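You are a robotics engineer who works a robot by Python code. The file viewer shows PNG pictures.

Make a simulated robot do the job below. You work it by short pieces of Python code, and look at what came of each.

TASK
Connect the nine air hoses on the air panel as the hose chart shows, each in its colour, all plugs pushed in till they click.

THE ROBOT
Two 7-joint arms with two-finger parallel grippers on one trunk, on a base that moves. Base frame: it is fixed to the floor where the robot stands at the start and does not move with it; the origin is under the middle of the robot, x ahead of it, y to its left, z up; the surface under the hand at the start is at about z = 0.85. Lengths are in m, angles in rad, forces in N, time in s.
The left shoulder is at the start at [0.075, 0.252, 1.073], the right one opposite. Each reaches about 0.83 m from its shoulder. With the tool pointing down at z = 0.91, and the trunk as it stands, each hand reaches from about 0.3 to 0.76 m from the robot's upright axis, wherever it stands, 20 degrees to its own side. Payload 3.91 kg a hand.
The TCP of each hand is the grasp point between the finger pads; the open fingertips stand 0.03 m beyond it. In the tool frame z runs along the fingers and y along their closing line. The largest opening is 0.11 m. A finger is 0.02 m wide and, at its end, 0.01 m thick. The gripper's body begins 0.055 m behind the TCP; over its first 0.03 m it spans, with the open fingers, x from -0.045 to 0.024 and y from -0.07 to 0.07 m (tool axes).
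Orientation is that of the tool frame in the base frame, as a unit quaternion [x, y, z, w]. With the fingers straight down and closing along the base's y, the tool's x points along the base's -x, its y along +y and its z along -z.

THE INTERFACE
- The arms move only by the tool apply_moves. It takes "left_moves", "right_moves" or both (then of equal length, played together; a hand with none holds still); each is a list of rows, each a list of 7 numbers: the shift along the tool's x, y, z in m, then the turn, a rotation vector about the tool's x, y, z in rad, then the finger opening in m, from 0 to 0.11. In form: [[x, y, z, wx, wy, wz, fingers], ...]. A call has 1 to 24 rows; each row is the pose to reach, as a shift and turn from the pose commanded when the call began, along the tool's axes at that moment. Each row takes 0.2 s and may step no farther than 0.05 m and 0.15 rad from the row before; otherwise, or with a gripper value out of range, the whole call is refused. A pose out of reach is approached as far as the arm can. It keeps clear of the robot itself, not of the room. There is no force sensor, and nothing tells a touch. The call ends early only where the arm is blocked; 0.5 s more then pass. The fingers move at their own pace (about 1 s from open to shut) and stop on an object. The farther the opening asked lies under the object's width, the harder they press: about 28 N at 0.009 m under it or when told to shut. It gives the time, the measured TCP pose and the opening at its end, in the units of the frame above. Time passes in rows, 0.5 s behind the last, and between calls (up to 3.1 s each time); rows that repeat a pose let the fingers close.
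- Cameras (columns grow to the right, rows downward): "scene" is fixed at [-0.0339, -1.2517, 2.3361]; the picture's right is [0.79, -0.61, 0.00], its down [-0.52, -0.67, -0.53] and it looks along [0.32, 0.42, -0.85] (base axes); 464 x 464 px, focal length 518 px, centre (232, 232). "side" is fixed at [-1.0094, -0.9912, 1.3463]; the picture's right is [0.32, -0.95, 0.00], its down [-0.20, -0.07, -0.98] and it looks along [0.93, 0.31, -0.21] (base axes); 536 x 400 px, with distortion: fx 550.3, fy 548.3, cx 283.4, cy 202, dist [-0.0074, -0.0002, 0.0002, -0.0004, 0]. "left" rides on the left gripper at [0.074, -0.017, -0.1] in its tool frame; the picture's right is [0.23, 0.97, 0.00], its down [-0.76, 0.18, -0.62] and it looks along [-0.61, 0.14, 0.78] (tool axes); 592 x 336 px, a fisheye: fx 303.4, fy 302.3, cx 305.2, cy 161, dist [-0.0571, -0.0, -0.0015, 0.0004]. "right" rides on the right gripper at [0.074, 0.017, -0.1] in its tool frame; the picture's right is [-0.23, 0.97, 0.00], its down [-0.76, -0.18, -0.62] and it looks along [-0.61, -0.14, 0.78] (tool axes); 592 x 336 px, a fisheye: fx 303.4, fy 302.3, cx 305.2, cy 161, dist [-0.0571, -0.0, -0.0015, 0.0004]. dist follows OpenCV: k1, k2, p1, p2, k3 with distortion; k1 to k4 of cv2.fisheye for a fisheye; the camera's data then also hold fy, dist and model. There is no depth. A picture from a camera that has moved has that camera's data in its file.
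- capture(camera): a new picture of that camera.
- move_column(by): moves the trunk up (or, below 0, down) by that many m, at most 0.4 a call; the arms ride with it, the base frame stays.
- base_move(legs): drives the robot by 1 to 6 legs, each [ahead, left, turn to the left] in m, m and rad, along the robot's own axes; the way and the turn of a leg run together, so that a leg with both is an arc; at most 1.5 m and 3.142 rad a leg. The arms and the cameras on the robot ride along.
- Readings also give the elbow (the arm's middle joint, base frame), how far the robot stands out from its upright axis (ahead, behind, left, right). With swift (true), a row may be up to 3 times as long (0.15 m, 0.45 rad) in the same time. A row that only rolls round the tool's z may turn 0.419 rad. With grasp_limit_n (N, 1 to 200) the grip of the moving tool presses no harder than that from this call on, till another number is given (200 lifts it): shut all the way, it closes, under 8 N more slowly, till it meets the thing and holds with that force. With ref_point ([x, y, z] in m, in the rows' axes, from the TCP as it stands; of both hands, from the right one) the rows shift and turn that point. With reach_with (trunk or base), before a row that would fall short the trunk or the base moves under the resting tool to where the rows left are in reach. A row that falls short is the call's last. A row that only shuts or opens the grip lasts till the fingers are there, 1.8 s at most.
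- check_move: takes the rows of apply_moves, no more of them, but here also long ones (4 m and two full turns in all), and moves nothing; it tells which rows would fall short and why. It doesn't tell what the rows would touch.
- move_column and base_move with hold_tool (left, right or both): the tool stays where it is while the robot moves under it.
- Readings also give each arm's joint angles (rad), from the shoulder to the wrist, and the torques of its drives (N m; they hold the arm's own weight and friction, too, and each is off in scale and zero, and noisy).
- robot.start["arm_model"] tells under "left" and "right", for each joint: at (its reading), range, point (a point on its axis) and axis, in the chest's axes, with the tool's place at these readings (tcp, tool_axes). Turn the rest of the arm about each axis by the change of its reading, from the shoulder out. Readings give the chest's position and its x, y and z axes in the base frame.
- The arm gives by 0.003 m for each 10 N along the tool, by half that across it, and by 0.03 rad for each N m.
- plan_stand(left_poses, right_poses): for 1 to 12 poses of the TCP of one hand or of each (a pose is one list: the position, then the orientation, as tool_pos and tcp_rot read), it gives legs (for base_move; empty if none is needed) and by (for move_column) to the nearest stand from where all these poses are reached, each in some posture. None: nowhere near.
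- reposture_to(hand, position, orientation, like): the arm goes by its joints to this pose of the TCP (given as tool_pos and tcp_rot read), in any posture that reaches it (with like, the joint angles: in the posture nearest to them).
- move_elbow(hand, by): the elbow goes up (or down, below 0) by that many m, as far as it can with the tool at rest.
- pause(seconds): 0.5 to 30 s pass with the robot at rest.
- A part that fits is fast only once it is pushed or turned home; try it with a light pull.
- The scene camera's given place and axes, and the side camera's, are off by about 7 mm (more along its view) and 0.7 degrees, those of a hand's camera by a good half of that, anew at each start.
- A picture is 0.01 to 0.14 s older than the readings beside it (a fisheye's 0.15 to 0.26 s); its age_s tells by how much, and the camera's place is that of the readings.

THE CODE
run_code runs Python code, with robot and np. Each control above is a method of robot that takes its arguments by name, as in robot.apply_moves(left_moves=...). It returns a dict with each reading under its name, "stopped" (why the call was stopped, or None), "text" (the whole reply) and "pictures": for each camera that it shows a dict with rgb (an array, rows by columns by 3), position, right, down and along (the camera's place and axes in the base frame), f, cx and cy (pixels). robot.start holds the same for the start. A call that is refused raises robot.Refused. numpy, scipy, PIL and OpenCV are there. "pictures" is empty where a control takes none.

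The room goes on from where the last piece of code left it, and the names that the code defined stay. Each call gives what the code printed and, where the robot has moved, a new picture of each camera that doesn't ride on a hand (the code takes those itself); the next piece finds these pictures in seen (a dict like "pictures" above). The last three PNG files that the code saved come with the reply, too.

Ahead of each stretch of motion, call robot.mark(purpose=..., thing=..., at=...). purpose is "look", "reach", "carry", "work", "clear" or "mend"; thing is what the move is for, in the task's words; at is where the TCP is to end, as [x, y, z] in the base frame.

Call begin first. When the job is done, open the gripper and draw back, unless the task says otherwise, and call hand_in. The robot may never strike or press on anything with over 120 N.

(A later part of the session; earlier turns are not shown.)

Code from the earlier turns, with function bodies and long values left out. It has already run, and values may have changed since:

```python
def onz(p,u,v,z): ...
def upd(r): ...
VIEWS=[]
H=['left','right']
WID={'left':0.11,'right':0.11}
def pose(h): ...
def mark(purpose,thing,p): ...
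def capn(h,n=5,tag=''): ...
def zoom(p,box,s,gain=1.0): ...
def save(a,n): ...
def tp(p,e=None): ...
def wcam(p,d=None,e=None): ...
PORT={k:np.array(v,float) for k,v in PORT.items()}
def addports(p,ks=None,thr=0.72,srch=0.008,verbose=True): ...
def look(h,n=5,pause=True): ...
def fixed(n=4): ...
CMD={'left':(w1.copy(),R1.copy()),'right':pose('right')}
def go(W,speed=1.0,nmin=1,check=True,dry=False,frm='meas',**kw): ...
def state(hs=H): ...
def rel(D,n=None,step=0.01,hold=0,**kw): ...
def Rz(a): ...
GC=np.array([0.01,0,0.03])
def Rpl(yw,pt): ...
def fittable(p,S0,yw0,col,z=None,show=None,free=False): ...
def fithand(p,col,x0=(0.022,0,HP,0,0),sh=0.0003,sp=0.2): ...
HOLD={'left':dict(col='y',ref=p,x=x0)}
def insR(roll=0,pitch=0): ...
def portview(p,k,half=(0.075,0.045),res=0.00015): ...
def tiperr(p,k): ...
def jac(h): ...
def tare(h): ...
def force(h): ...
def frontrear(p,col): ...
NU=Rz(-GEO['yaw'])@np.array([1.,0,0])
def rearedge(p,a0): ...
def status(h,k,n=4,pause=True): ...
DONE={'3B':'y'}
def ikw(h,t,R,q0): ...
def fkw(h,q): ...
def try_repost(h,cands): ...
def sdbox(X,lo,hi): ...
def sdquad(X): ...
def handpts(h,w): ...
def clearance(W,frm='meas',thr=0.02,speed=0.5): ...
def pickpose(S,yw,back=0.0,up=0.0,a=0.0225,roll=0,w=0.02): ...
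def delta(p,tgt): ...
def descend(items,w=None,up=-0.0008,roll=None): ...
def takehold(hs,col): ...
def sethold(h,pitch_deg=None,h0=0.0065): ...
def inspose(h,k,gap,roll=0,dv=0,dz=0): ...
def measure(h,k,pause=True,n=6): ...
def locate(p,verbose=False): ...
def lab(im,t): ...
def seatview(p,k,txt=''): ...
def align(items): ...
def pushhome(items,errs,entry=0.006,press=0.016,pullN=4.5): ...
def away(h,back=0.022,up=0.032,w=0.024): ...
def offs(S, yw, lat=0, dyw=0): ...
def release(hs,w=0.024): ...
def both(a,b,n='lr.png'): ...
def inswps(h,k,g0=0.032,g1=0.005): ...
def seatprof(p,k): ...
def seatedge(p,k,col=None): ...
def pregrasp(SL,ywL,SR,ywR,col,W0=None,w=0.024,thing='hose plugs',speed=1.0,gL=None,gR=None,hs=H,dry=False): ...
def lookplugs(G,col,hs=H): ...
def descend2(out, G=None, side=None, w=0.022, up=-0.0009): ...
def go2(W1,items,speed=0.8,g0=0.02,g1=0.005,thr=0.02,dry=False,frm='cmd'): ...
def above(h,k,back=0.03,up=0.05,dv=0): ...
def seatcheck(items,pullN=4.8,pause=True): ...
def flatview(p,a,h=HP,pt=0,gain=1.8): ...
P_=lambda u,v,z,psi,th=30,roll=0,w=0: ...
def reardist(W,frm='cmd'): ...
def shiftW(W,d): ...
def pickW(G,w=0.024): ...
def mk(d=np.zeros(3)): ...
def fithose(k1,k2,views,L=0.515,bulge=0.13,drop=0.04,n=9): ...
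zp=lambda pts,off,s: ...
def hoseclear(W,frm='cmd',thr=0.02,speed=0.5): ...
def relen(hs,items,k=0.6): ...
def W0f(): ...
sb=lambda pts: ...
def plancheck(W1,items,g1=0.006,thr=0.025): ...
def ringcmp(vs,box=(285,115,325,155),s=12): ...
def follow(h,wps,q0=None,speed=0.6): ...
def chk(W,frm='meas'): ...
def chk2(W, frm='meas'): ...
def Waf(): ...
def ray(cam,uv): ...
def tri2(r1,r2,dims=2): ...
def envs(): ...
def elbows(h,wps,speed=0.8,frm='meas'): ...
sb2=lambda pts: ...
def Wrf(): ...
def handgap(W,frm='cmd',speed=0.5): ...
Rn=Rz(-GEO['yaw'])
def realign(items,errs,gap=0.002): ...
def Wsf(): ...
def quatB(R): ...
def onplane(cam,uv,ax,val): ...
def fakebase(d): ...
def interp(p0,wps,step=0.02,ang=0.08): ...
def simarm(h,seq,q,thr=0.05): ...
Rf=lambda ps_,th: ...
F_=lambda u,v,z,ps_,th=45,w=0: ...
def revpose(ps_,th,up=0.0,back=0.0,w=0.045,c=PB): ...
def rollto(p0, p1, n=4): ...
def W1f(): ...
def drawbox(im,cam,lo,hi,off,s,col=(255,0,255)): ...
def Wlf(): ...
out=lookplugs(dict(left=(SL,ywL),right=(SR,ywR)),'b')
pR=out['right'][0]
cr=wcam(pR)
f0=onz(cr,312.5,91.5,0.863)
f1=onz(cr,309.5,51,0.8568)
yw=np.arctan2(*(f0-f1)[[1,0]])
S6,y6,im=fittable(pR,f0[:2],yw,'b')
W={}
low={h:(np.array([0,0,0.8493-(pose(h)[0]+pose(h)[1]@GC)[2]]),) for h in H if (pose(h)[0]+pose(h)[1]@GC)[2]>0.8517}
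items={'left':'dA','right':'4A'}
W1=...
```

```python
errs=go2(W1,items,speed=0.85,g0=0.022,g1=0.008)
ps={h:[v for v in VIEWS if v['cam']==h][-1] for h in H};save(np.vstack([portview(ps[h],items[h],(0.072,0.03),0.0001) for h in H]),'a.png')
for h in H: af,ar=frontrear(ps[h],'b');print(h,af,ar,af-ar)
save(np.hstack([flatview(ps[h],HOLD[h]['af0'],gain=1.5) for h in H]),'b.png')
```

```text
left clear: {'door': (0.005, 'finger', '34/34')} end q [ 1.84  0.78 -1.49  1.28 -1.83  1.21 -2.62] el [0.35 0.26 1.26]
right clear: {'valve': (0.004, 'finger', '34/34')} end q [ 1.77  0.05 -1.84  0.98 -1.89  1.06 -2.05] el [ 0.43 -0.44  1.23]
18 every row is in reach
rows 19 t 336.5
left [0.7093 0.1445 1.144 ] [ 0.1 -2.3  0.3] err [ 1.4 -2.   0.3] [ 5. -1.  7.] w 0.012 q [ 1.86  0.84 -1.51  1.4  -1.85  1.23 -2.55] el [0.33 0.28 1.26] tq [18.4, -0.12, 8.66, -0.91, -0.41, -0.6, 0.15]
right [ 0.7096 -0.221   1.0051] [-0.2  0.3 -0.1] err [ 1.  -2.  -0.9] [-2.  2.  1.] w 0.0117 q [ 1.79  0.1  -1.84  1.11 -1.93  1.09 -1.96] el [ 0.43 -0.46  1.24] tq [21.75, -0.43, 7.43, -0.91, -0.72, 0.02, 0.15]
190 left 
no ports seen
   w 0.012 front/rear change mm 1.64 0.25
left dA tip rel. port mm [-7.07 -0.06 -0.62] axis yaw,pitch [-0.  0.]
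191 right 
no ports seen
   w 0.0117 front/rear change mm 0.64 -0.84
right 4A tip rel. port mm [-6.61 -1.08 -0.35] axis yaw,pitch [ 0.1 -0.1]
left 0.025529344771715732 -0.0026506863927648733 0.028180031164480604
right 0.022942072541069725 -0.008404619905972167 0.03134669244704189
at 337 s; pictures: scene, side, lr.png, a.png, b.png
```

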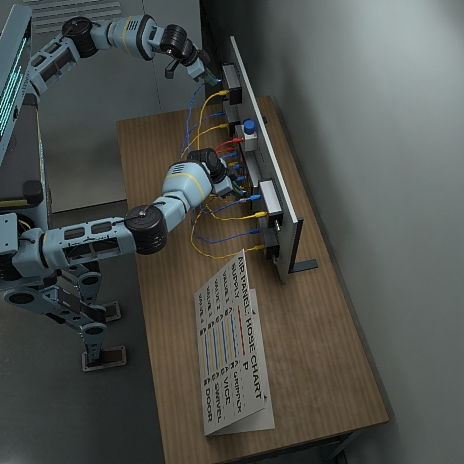

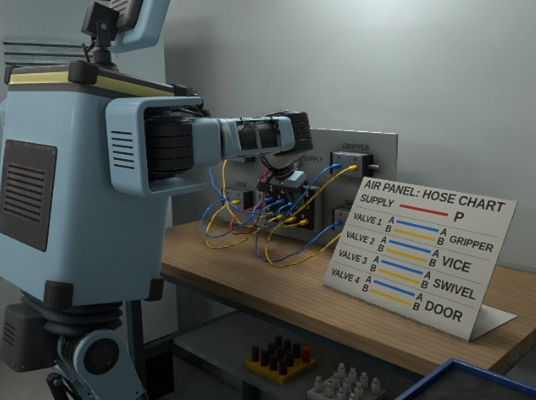

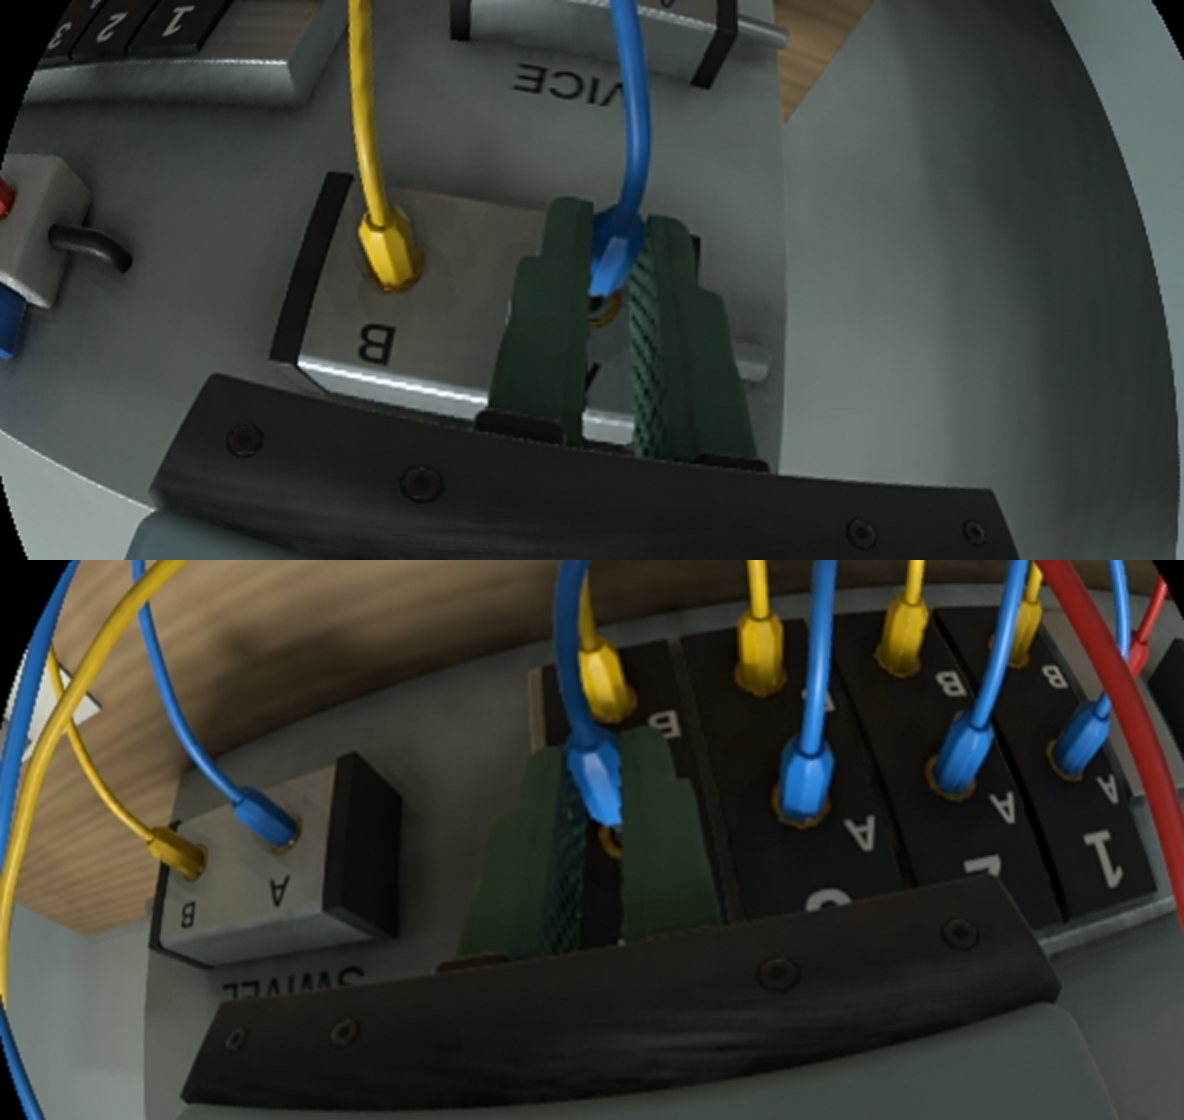

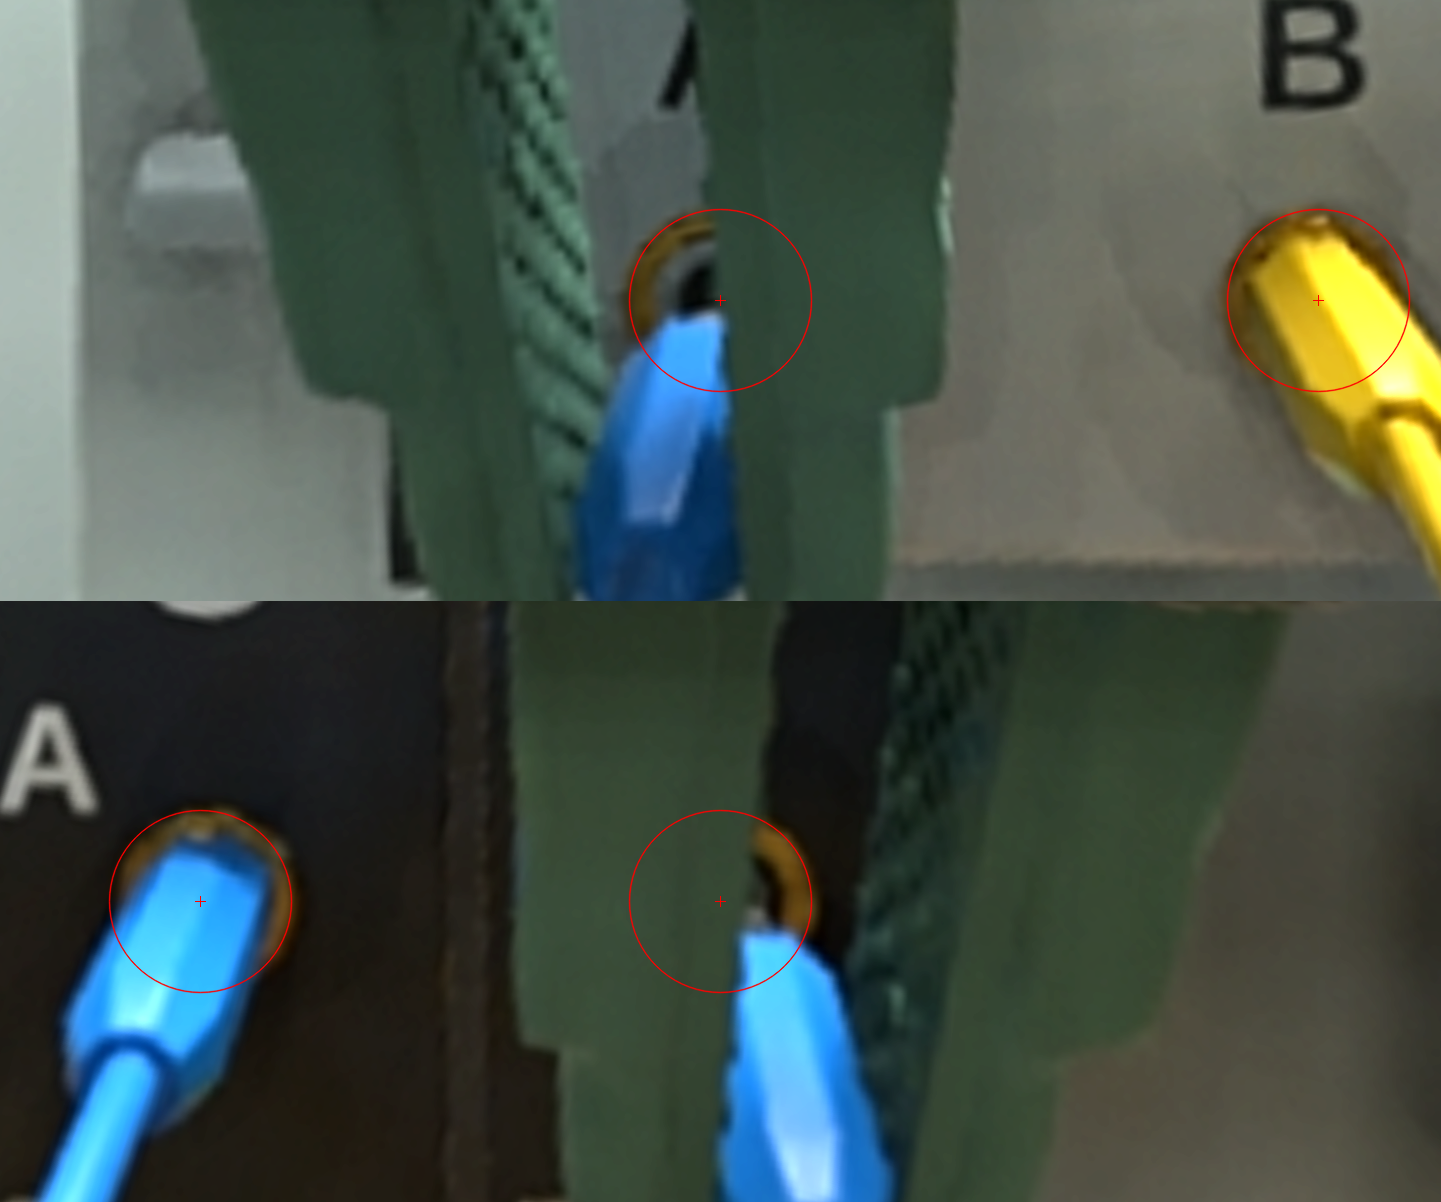

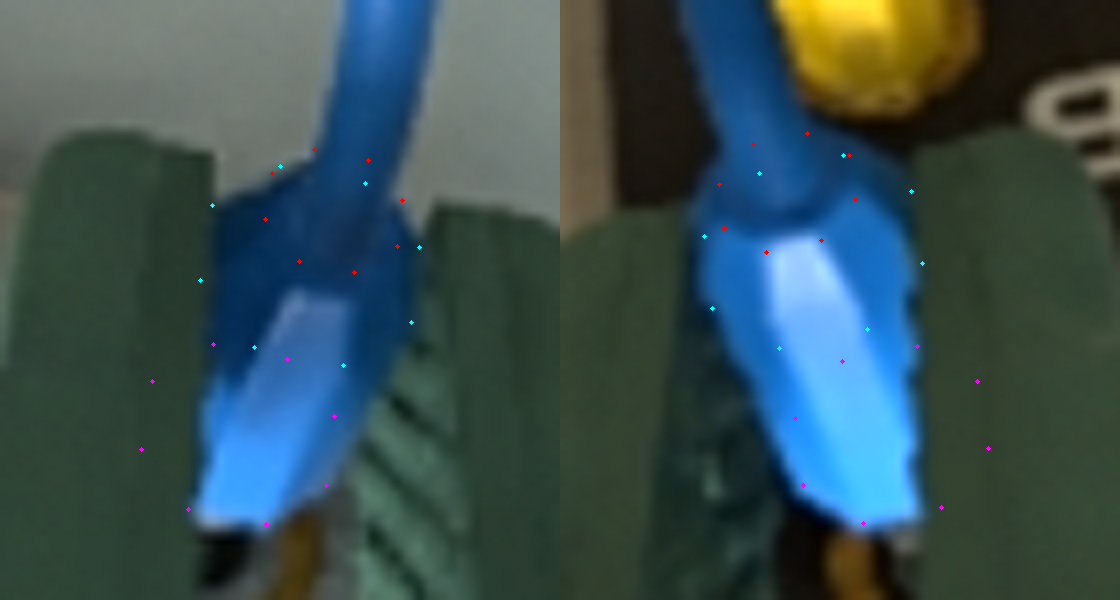

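```python
HOLD['right'].update(af0=0.0227,ar0=-0.0084,ar=-0.0084);sethold('right',1.5,0.0063);HOLD['left'].update(af0=0.0242,ar0=-0.00265,ar=-0.00265);sethold('left',-2.2,0.0065)
errs={h:tiperr(ps[h],items[h]) for h in H};errs['left'][2]+=0.0005;errs['right'][1]+=0.0008;print(errs)
ok=pushhome(items,errs,press=0.018);print(ok,DONE)
ls=[v for v in VIEWS if v['cam']=='left'];rs=[v for v in VIEWS if v['cam']=='right'];save(np.vstack([ringcmp(ls[-2:],(285,125,325,165)),ringcmp(rs[-2:],(285,115,325,155))]),'a.png')
```

```text
right a 21.5 tip h 7.23 pitch 1.5
left a 24.0 tip h 6.04 pitch -2.2
left dA tip rel. port mm [-6.76 -0.06 -0.6 ] axis yaw,pitch [-0.  0.]
right 4A tip rel. port mm [-7.39 -1.08  0.46] axis yaw,pitch [0.1 1.2]
{'left': array([-0.0068, -0.0001, -0.0001]), 'right': array([-0.0074, -0.0003,  0.0005])}
left moved mm [ 7.2  0.  -0.6] asked [12.8 -0.   0.1]
right moved mm [11.8  0.   1.3] asked [13.4  0.2 -0.4]
left [0.7157 0.1459 1.1427] [-0.2 -1.5  0.3] err [-5.  -0.6 -1.1] [ 5. 12.  2.] w 0.012 q [ 1.85  0.8  -1.5   1.34 -1.83  1.23 -2.59] el [0.34 0.27 1.26] tq [21.72, -1.86, 9.74, -1.32, -0.98, -2.12, 0.08]
right [ 0.7209 -0.2207  1.0064] [-0.1  0.6 -0. ] err [-1.1 -1.9  0.8] [-1.  7.  2.] w 0.0117 q [ 1.78  0.07 -1.83  1.03 -1.9   1.08 -2.02] el [ 0.43 -0.44  1.23] tq [23.71, 1.03, 7.76, -2.11, -1.12, -0.21, 0.14]
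left pushes with N [ 8.9 -0.4  1.3]
left depth about 0.5
right pushes with N [3.2 0.  0.2]
right depth about 4.4
NOT ENTERED ['left']
False {'3B': 'y', 'sB': 'y', '3A': 'b', 'sA': 'b', 'vB': 'y', '2B': 'y', '1B': 'y', 'gB': 'y', 'dB': 'y', '4B': 'y', '1A': 'b', 'gA': 'b', 'vA': 'b', '2A': 'b', 'P': 'r', 'S': 'r'}
at 338 s; pictures: scene, side, a.png
```

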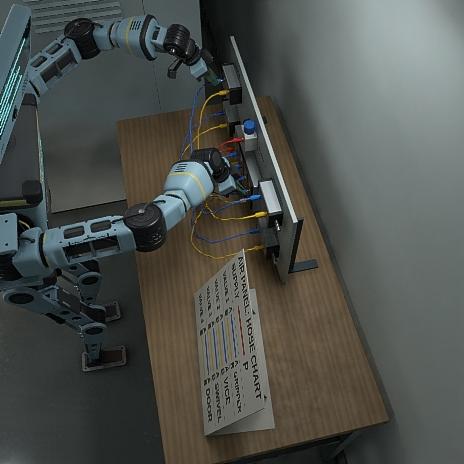

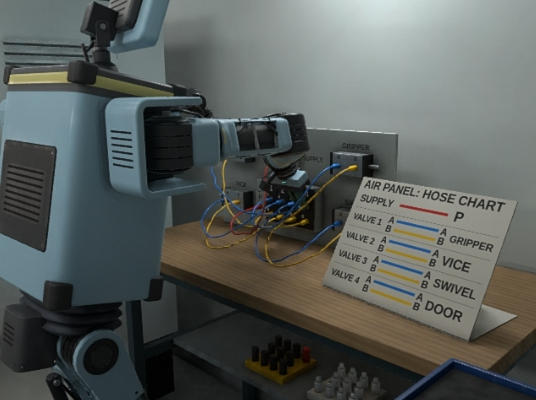

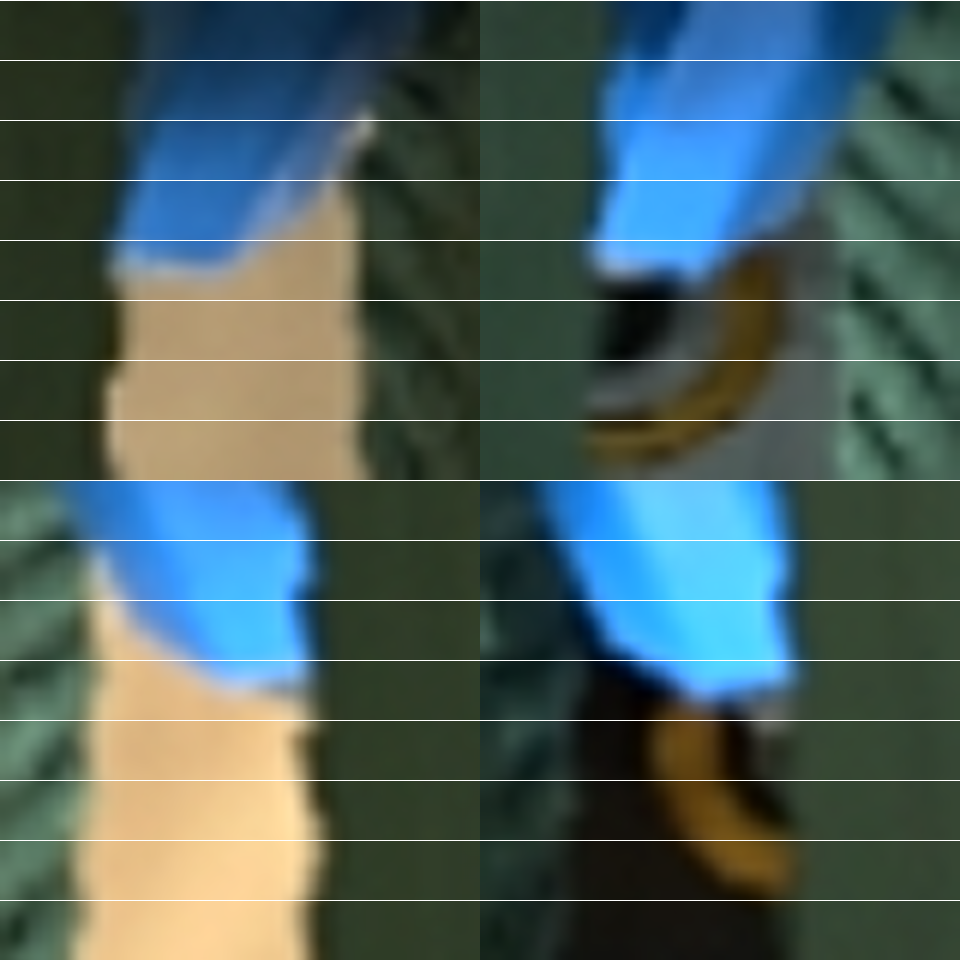

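```python
p=look('left',8);e=tiperr(p,'dA');print(frontrear(p,'b'),rearedge(p,HOLD['left']['ar']));force('left')
save(portview(p,'dA',(0.072,0.03),0.0001),'a.png');save(flatview(p,HOLD['left']['af0'],gain=1.5),'b.png')
a,b=fixed(4);save(zoom(a,(200,60,245,105),16,1.5),'sc.png')
```

```text
left dA tip rel. port mm [-0.13 -0.32 -0.8 ] axis yaw,pitch [ 0.1 -0.7]
(np.float64(0.02507535486938505), np.float64(-0.0027611535719640526)) -0.0027640000513645645
left pushes with N [10.6 -1.   0.3]
at 339 s; pictures: scene, side, a.png, b.png, sc.png
```

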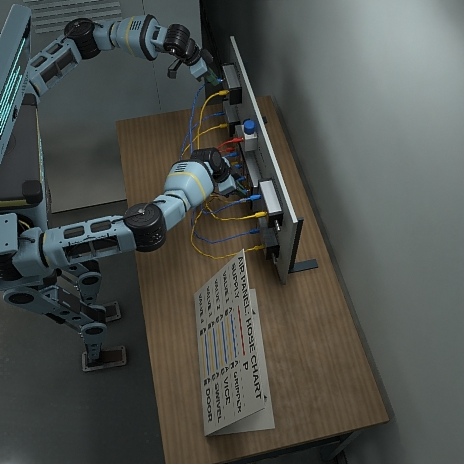

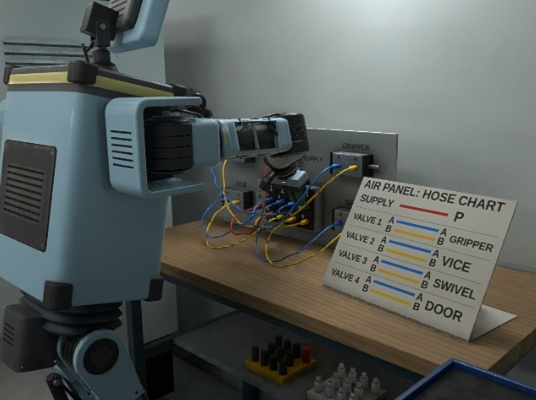

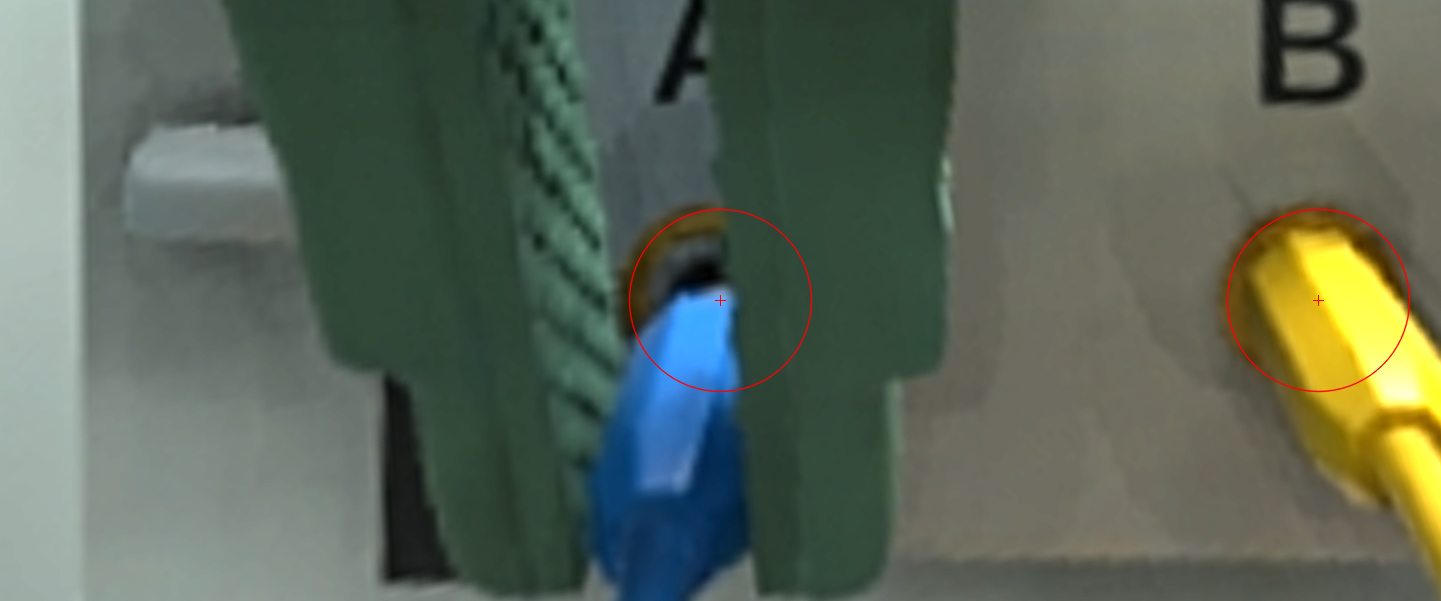

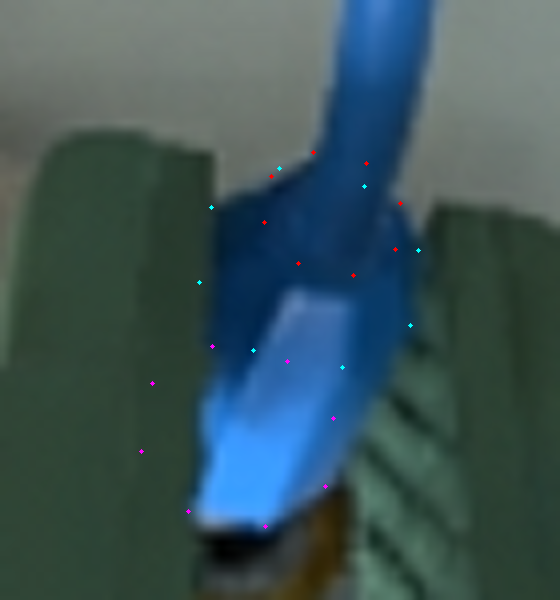

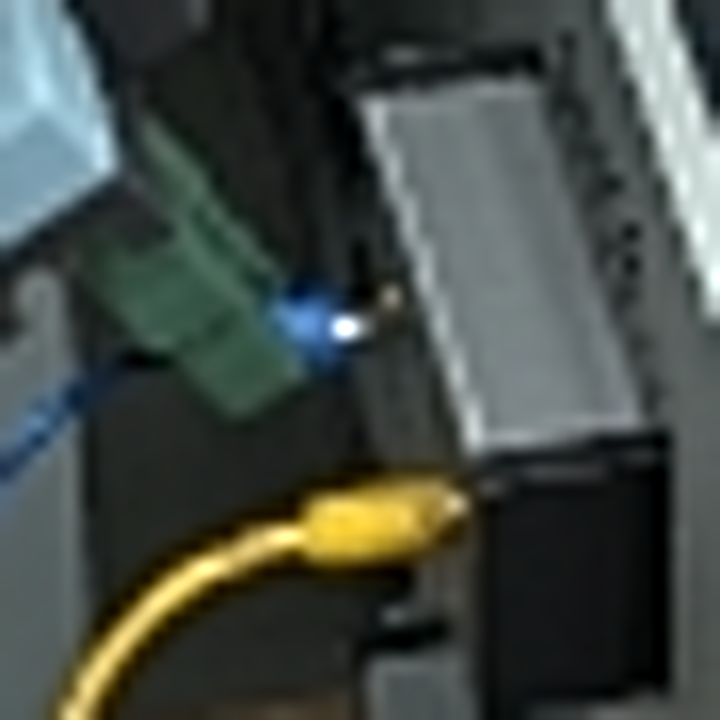

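```python
print(items)
for h in H: print(h,pose(h),CMD[h])
print(PORT['dA'],PORT['4A'],NU)
```

```text
{'left': 'dA', 'right': '4A'}
left (array([0.7158, 0.1458, 1.1428]), array([[-0.8533,  0.003 ,  0.5214],
       [ 0.0051,  1.    ,  0.0027],
       [-0.5214,  0.005 , -0.8533]])) (array([0.7207, 0.1465, 1.1438]), array([[-0.8462,  0.0045,  0.5329],
       [ 0.0038,  1.    , -0.0024],
       [-0.5329,  0.    , -0.8462]]))
right (array([ 0.721 , -0.2207,  1.0064]), array([[-0.871 ,  0.0005,  0.4913],
       [-0.0002,  1.    , -0.0013],
       [-0.4913, -0.0013, -0.871 ]])) (array([ 0.722 , -0.2188,  1.0056]), array([[-0.8678,  0.0045,  0.497 ],
       [ 0.0039,  1.    , -0.0023],
       [-0.497 ,  0.    , -0.8678]]))
[0.7589 0.1462 1.1204] [ 0.7572 -0.2192  0.9813] [ 1.     -0.0056  0.    ]
at 339 s; pictures: none, as the robot has not moved
```

```python
mark('mend','re-centre blue plug on port DOOR A',pose('left')[0]+np.array([-0.002,0.0008,0.0014]))
rel({'left':(-NU*0.007+np.array([0,0.0005,0.0009]),)},n=3)
p=look('left',5);force('left');force('right')
addports(p,thr=0.8,srch=0.004,verbose=False);locate(p);e=tiperr(p,'dA')
save(portview(p,'dA',(0.072,0.03),0.0001),'a.png');save(zoom(p,(230,70,400,230),6,1.5),'b.png');save(p['rgb'],'c.png')
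```

```text
left moved mm [-2.8 -0.5  1.3] asked [-7.   0.5  0.9]
left [0.7129 0.1452 1.1441] [-0.3 -2.4  0.3] err [-0.8 -1.8 -0.6] [ 5. -4.  0.] w 0.012 q [ 1.85  0.82 -1.5   1.37 -1.84  1.22 -2.58] el [0.33 0.28 1.26] tq [19.43, -1.14, 8.51, -0.56, -0.27, -0.46, 0.03]
left pushes with N [ 1.2  0.3 -0.8]
right pushes with N [ 3.  -0.1 -0.5]
no ports seen
left dA tip rel. port mm [-2.98 -0.87  0.34] axis yaw,pitch [-0.   0.1]
at 340 s; pictures: scene, side, a.png, b.png, c.png
```

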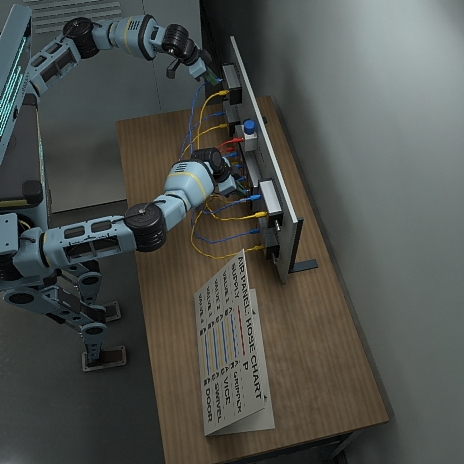

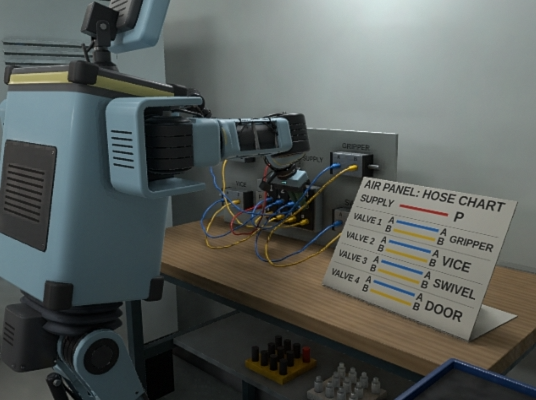

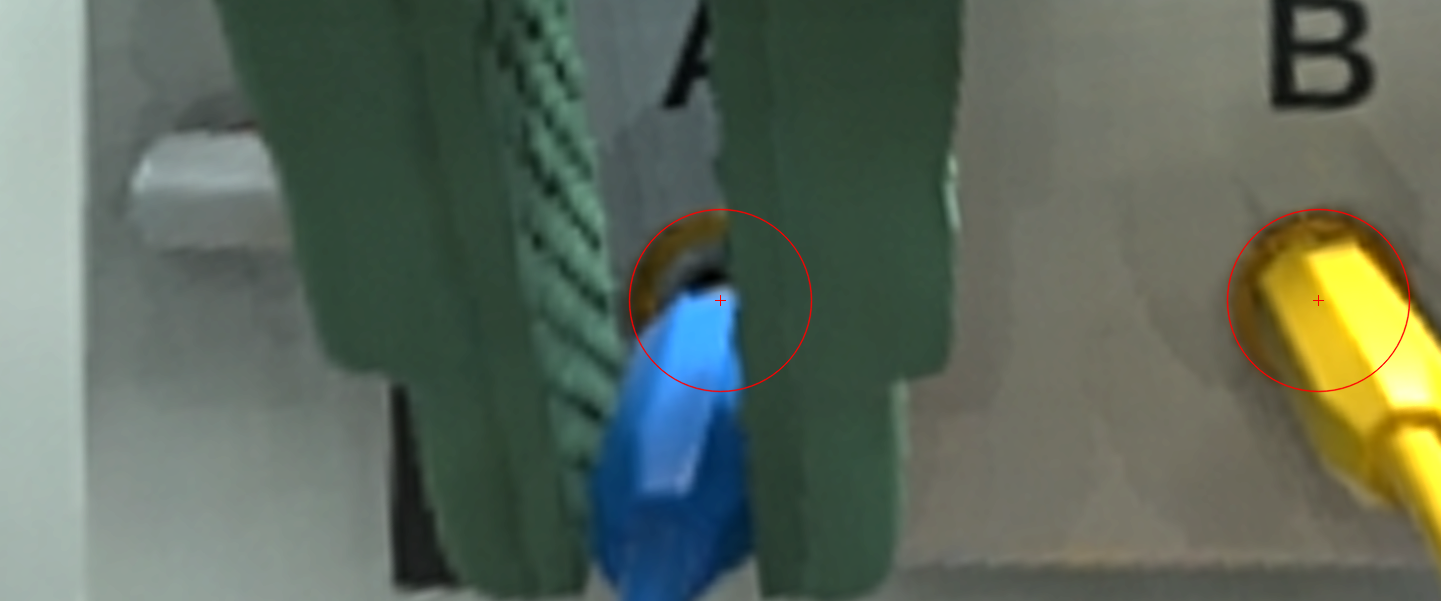

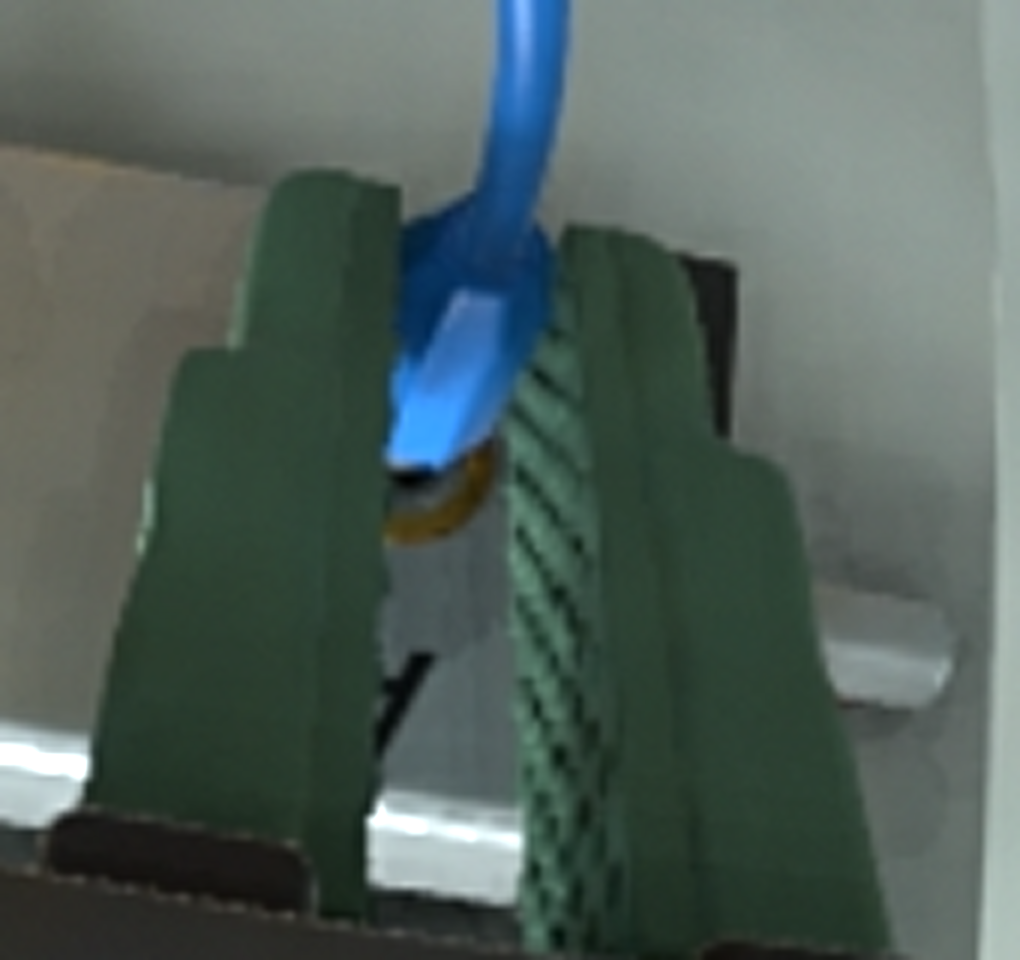

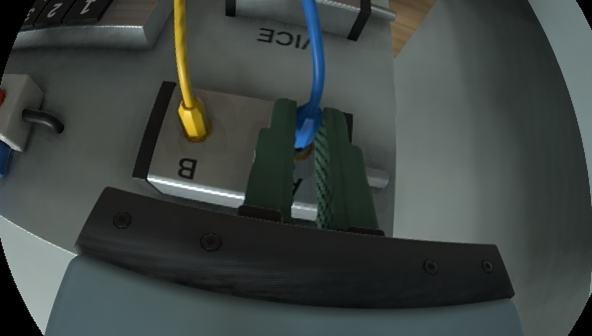

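```python
mark('work','push blue plug into port DOOR A',pose('left')[0]+NU*0.015)
b=pose('left')[0].copy()
p0,R0=CMD['left']
d1=Rn@np.array([0.001,0.0011,-0.0001]);d2=Rn@np.array([0.005,0.0011,-0.0001]);d3=Rn@np.array([0.009,0.0010,-0.0001])
r=upd(robot.apply_moves(left_moves=[[*map(float,R0.T@d),0,0,0,float(WID['left'])] for d in(d1,d2,d3)]))
CMD['left']=(p0+d3,R0)
print(r['stopped'],((pose('left')[0]-b)*1e3).round(1));state(['left'])
force('left');force('right')
p=capn('left',4);locate(p);e=tiperr(p,'dA');save(portview(p,'dA',(0.072,0.03),0.0001),'a.png')
```

```text
None [6.7 1.2 1. ]
left [0.7196 0.1466 1.1451] [-0.3 -1.9  0.2] err [-3.2 -1.3  0.5] [ 4.  5. -1.] w 0.012 q [ 1.85  0.8  -1.5   1.32 -1.83  1.22 -2.6 ] el [0.34 0.27 1.26] tq [19.83, -1.23, 8.76, -1.06, -0.63, -1.27, 0.05]
left pushes with N [ 5.2  0.1 -0.5]
right pushes with N [ 2.  -0.2  0.4]
no ports seen
left dA tip rel. port mm [4.21 0.62 0.68] axis yaw,pitch [-0.  -0.3]
at 341 s; pictures: scene, side, a.png
```

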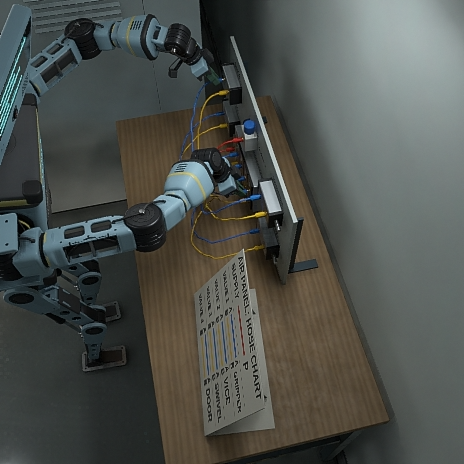

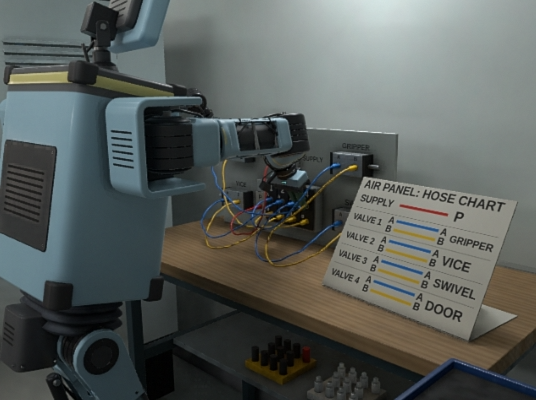

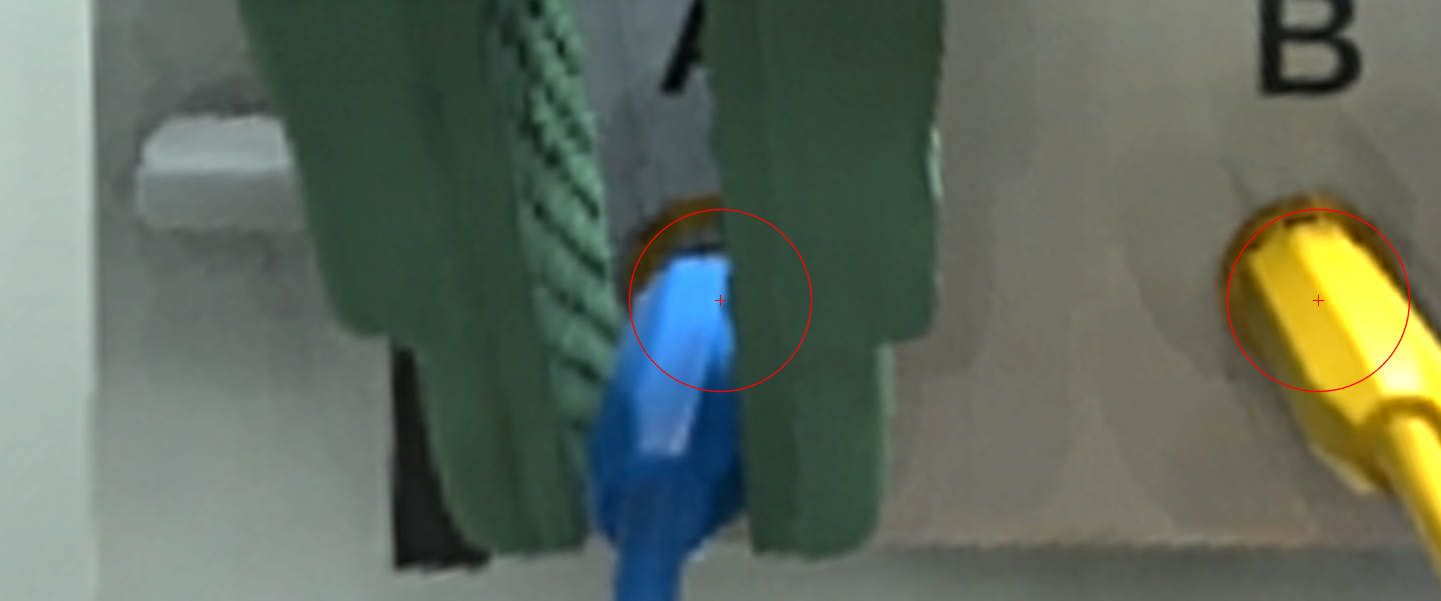

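```python
mark('work','press blue plugs home in ports DOOR A and 4A',pose('left')[0]+NU*0.008)
rel({'left':(NU*0.016,),'right':(NU*0.017,)},n=4)
upd(robot.pause(seconds=0.5))
R1={h:status(h,items[h],pause=False) for h in H};E1={h:seatedge(R1[h][0],items[h]) for h in H};print(E1)
save(np.hstack([seatview(R1[h][0],items[h],'pressed') for h in H]),'b.png')
ls=[v for v in VIEWS if v['cam']=='left'];rs=[v for v in VIEWS if v['cam']=='right']
save(np.hstack([ringcmp([R1['left'][0]],(285,125,325,165)),ringcmp([R1['right'][0]],(285,115,325,155))]),'a.png')
```

```text
left moved mm [ 8.  -1.2  0.1] asked [16.  -0.1  0. ]
right moved mm [ 8.8 -0.4  0.4] asked [17.  -0.1  0. ]
left [0.7276 0.1455 1.1452] [-0.4 -1.1  0.3] err [-11.2  -2.4   0.6] [ 5. 19. -3.] w 0.012 q [ 1.85  0.75 -1.5   1.23 -1.81  1.23 -2.65] el [0.35 0.26 1.26] tq [23.1, -2.72, 11.32, -2.96, -1.99, -3.99, 0.12]
right [ 0.7292 -0.2196  1.0056] [-0.2  1.3 -0.2] err [-9.8 -0.6 -0. ] [-3. 18.  2.] w 0.0117 q [ 1.76  0.03 -1.82  0.91 -1.86  1.08 -2.11] el [ 0.43 -0.43  1.23] tq [27.34, 1.77, 7.95, -4.7, -2.73, -2.0, 0.08]
left pushes with N [22.2  0.3  1.5]
no ports seen
left dA tip rel. port mm [11.93  0.12  0.09] axis yaw,pitch [-0.1 -1.2]
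   slip in fingers mm -0.56
right pushes with N [17.7  2.9 -0.4]
no ports seen
right 4A tip rel. port mm [11.57 -0.19 -0.12] axis yaw,pitch [-0.1  0.1]
   slip in fingers mm -0.04
{'left': np.float64(0.0064680602732466504), 'right': np.float64(0.006004304570339094)}
at 343 s; pictures: scene, side, b.png, a.png
```

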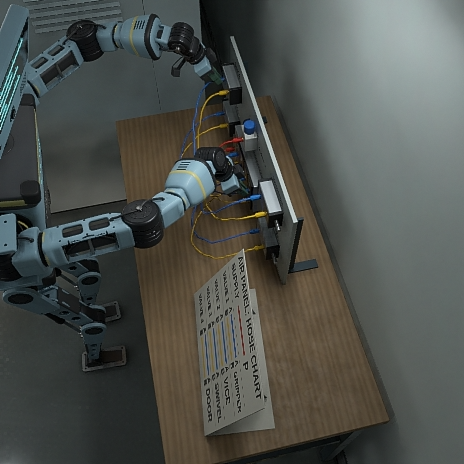

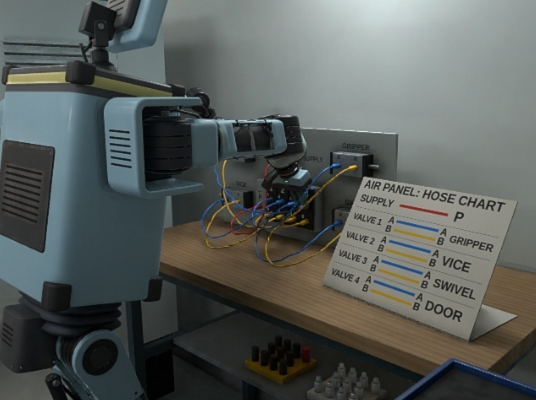

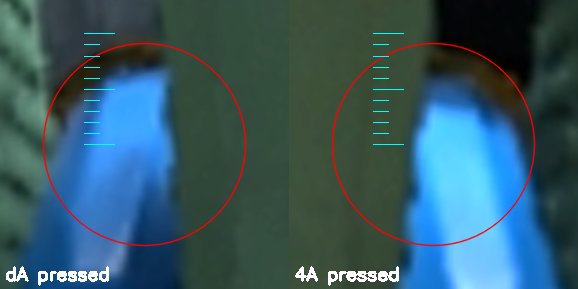

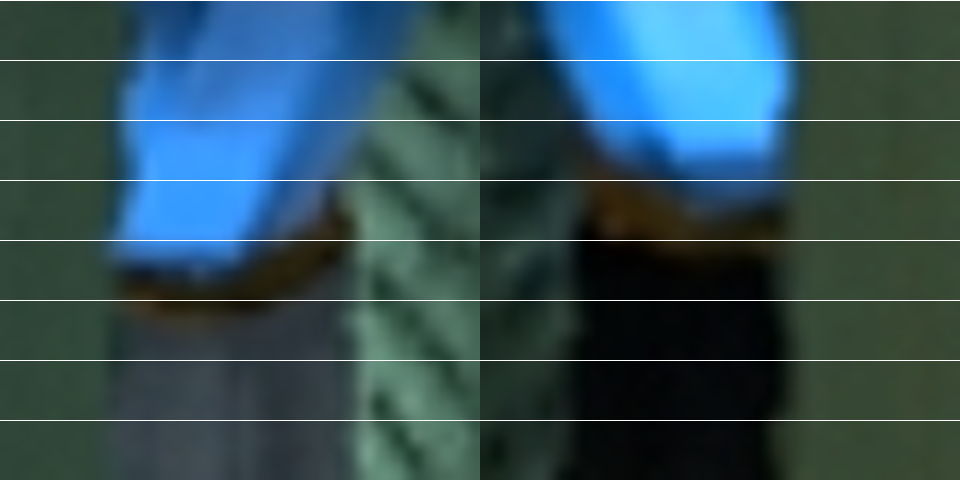

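```python
mark('work','light pull on the blue plugs in ports DOOR A and 4A',pose('left')[0])
rel({h:(-NU*min(0.0125,(R1[h][2][0]+4.5)/1900),) for h in H},n=3)
F={h:force(h)[0] for h in H};more={h:(-NU*min(0.002,(F[h]+4.5)/2100),) for h in H if F[h]>-2.8}
if more: rel(more,n=1)
upd(robot.pause(seconds=0.5));R2={h:status(h,items[h],pause=False) for h in H};E2={h:seatedge(R2[h][0],items[h]) for h in H};print(E1,E2)
save(np.hstack([seatview(R[h][0],items[h],'%.0fN'%R[h][2][0]) for h in H for R in(R1,R2)]),'b.png')
save(np.hstack([ringcmp([R1['left'][0],R2['left'][0]],(285,125,325,165)),ringcmp([R1['right'][0],R2['right'][0]],(285,115,325,155))]),'a.png')
```

```text
left moved mm [-0.8  1.  -1.8] asked [-12.5   0.1  -0. ]
right moved mm [-0.7 -0.9  0.5] asked [-11.7   0.1  -0. ]
left [0.7268 0.1464 1.1435] [-0.4 -2.3  0.2] err [ 0.6 -1.5 -1.1] [ 3. -2. -2.] w 0.012 q [ 1.85  0.79 -1.5   1.29 -1.83  1.21 -2.62] el [0.35 0.27 1.26] tq [18.38, -0.51, 7.86, -0.76, -0.23, -0.12, 0.1]
right [ 0.7285 -0.2204  1.0061] [-0.1  0.5  0.1] err [ 1.2 -1.6  0.5] [2. 5. 2.] w 0.0117 q [ 1.77  0.06 -1.83  0.99 -1.9   1.07 -2.05] el [ 0.43 -0.45  1.23] tq [23.39, 0.4, 6.8, -1.41, -0.57, 0.44, 0.14]
left pushes with N [-0.5  0.7 -1.5]
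right pushes with N [-1.3 -1.3  0.6]
left moved mm [-0.2 -0.1 -0.3] asked [-1.9  0.  -0. ]
right moved mm [-0.1  0.  -0.2] asked [-1.5  0.  -0. ]
left [0.7266 0.1464 1.1432] [-0.1 -2.5  0.3] err [ 2.3 -1.6 -1.4] [ 5. -6.  2.] w 0.012 q [ 1.85  0.79 -1.5   1.3  -1.84  1.21 -2.61] el [0.35 0.27 1.26] tq [17.2, 0.61, 7.14, 0.09, 0.32, 0.62, 0.12]
right [ 0.7284 -0.2204  1.0059] [-0.   0.2  0. ] err [ 2.6 -1.5  0.3] [0. 0. 4.] w 0.0117 q [ 1.77  0.06 -1.83  1.   -1.9   1.07 -2.04] el [ 0.43 -0.44  1.24] tq [21.65, 0.06, 6.51, -0.22, -0.06, 0.81, 0.21]
left pushes with N [-6.1  0.2 -2.2]
no ports seen
left dA tip rel. port mm [11.52 -0.13 -0.02] axis yaw,pitch [0.  0.5]
   slip in fingers mm -0.5
right pushes with N [-4.6 -1.6 -1.2]
no ports seen
right 4A tip rel. port mm [11.51 -0.1   0.59] axis yaw,pitch [0.2 1.4]
   slip in fingers mm 0.02
{'left': np.float64(0.0064680602732466504), 'right': np.float64(0.006004304570339094)} {'left': np.float64(0.005810793375213305), 'right': np.float64(0.0037614175127175845)}
at 345 s; pictures: scene, side, b.png, a.png
```

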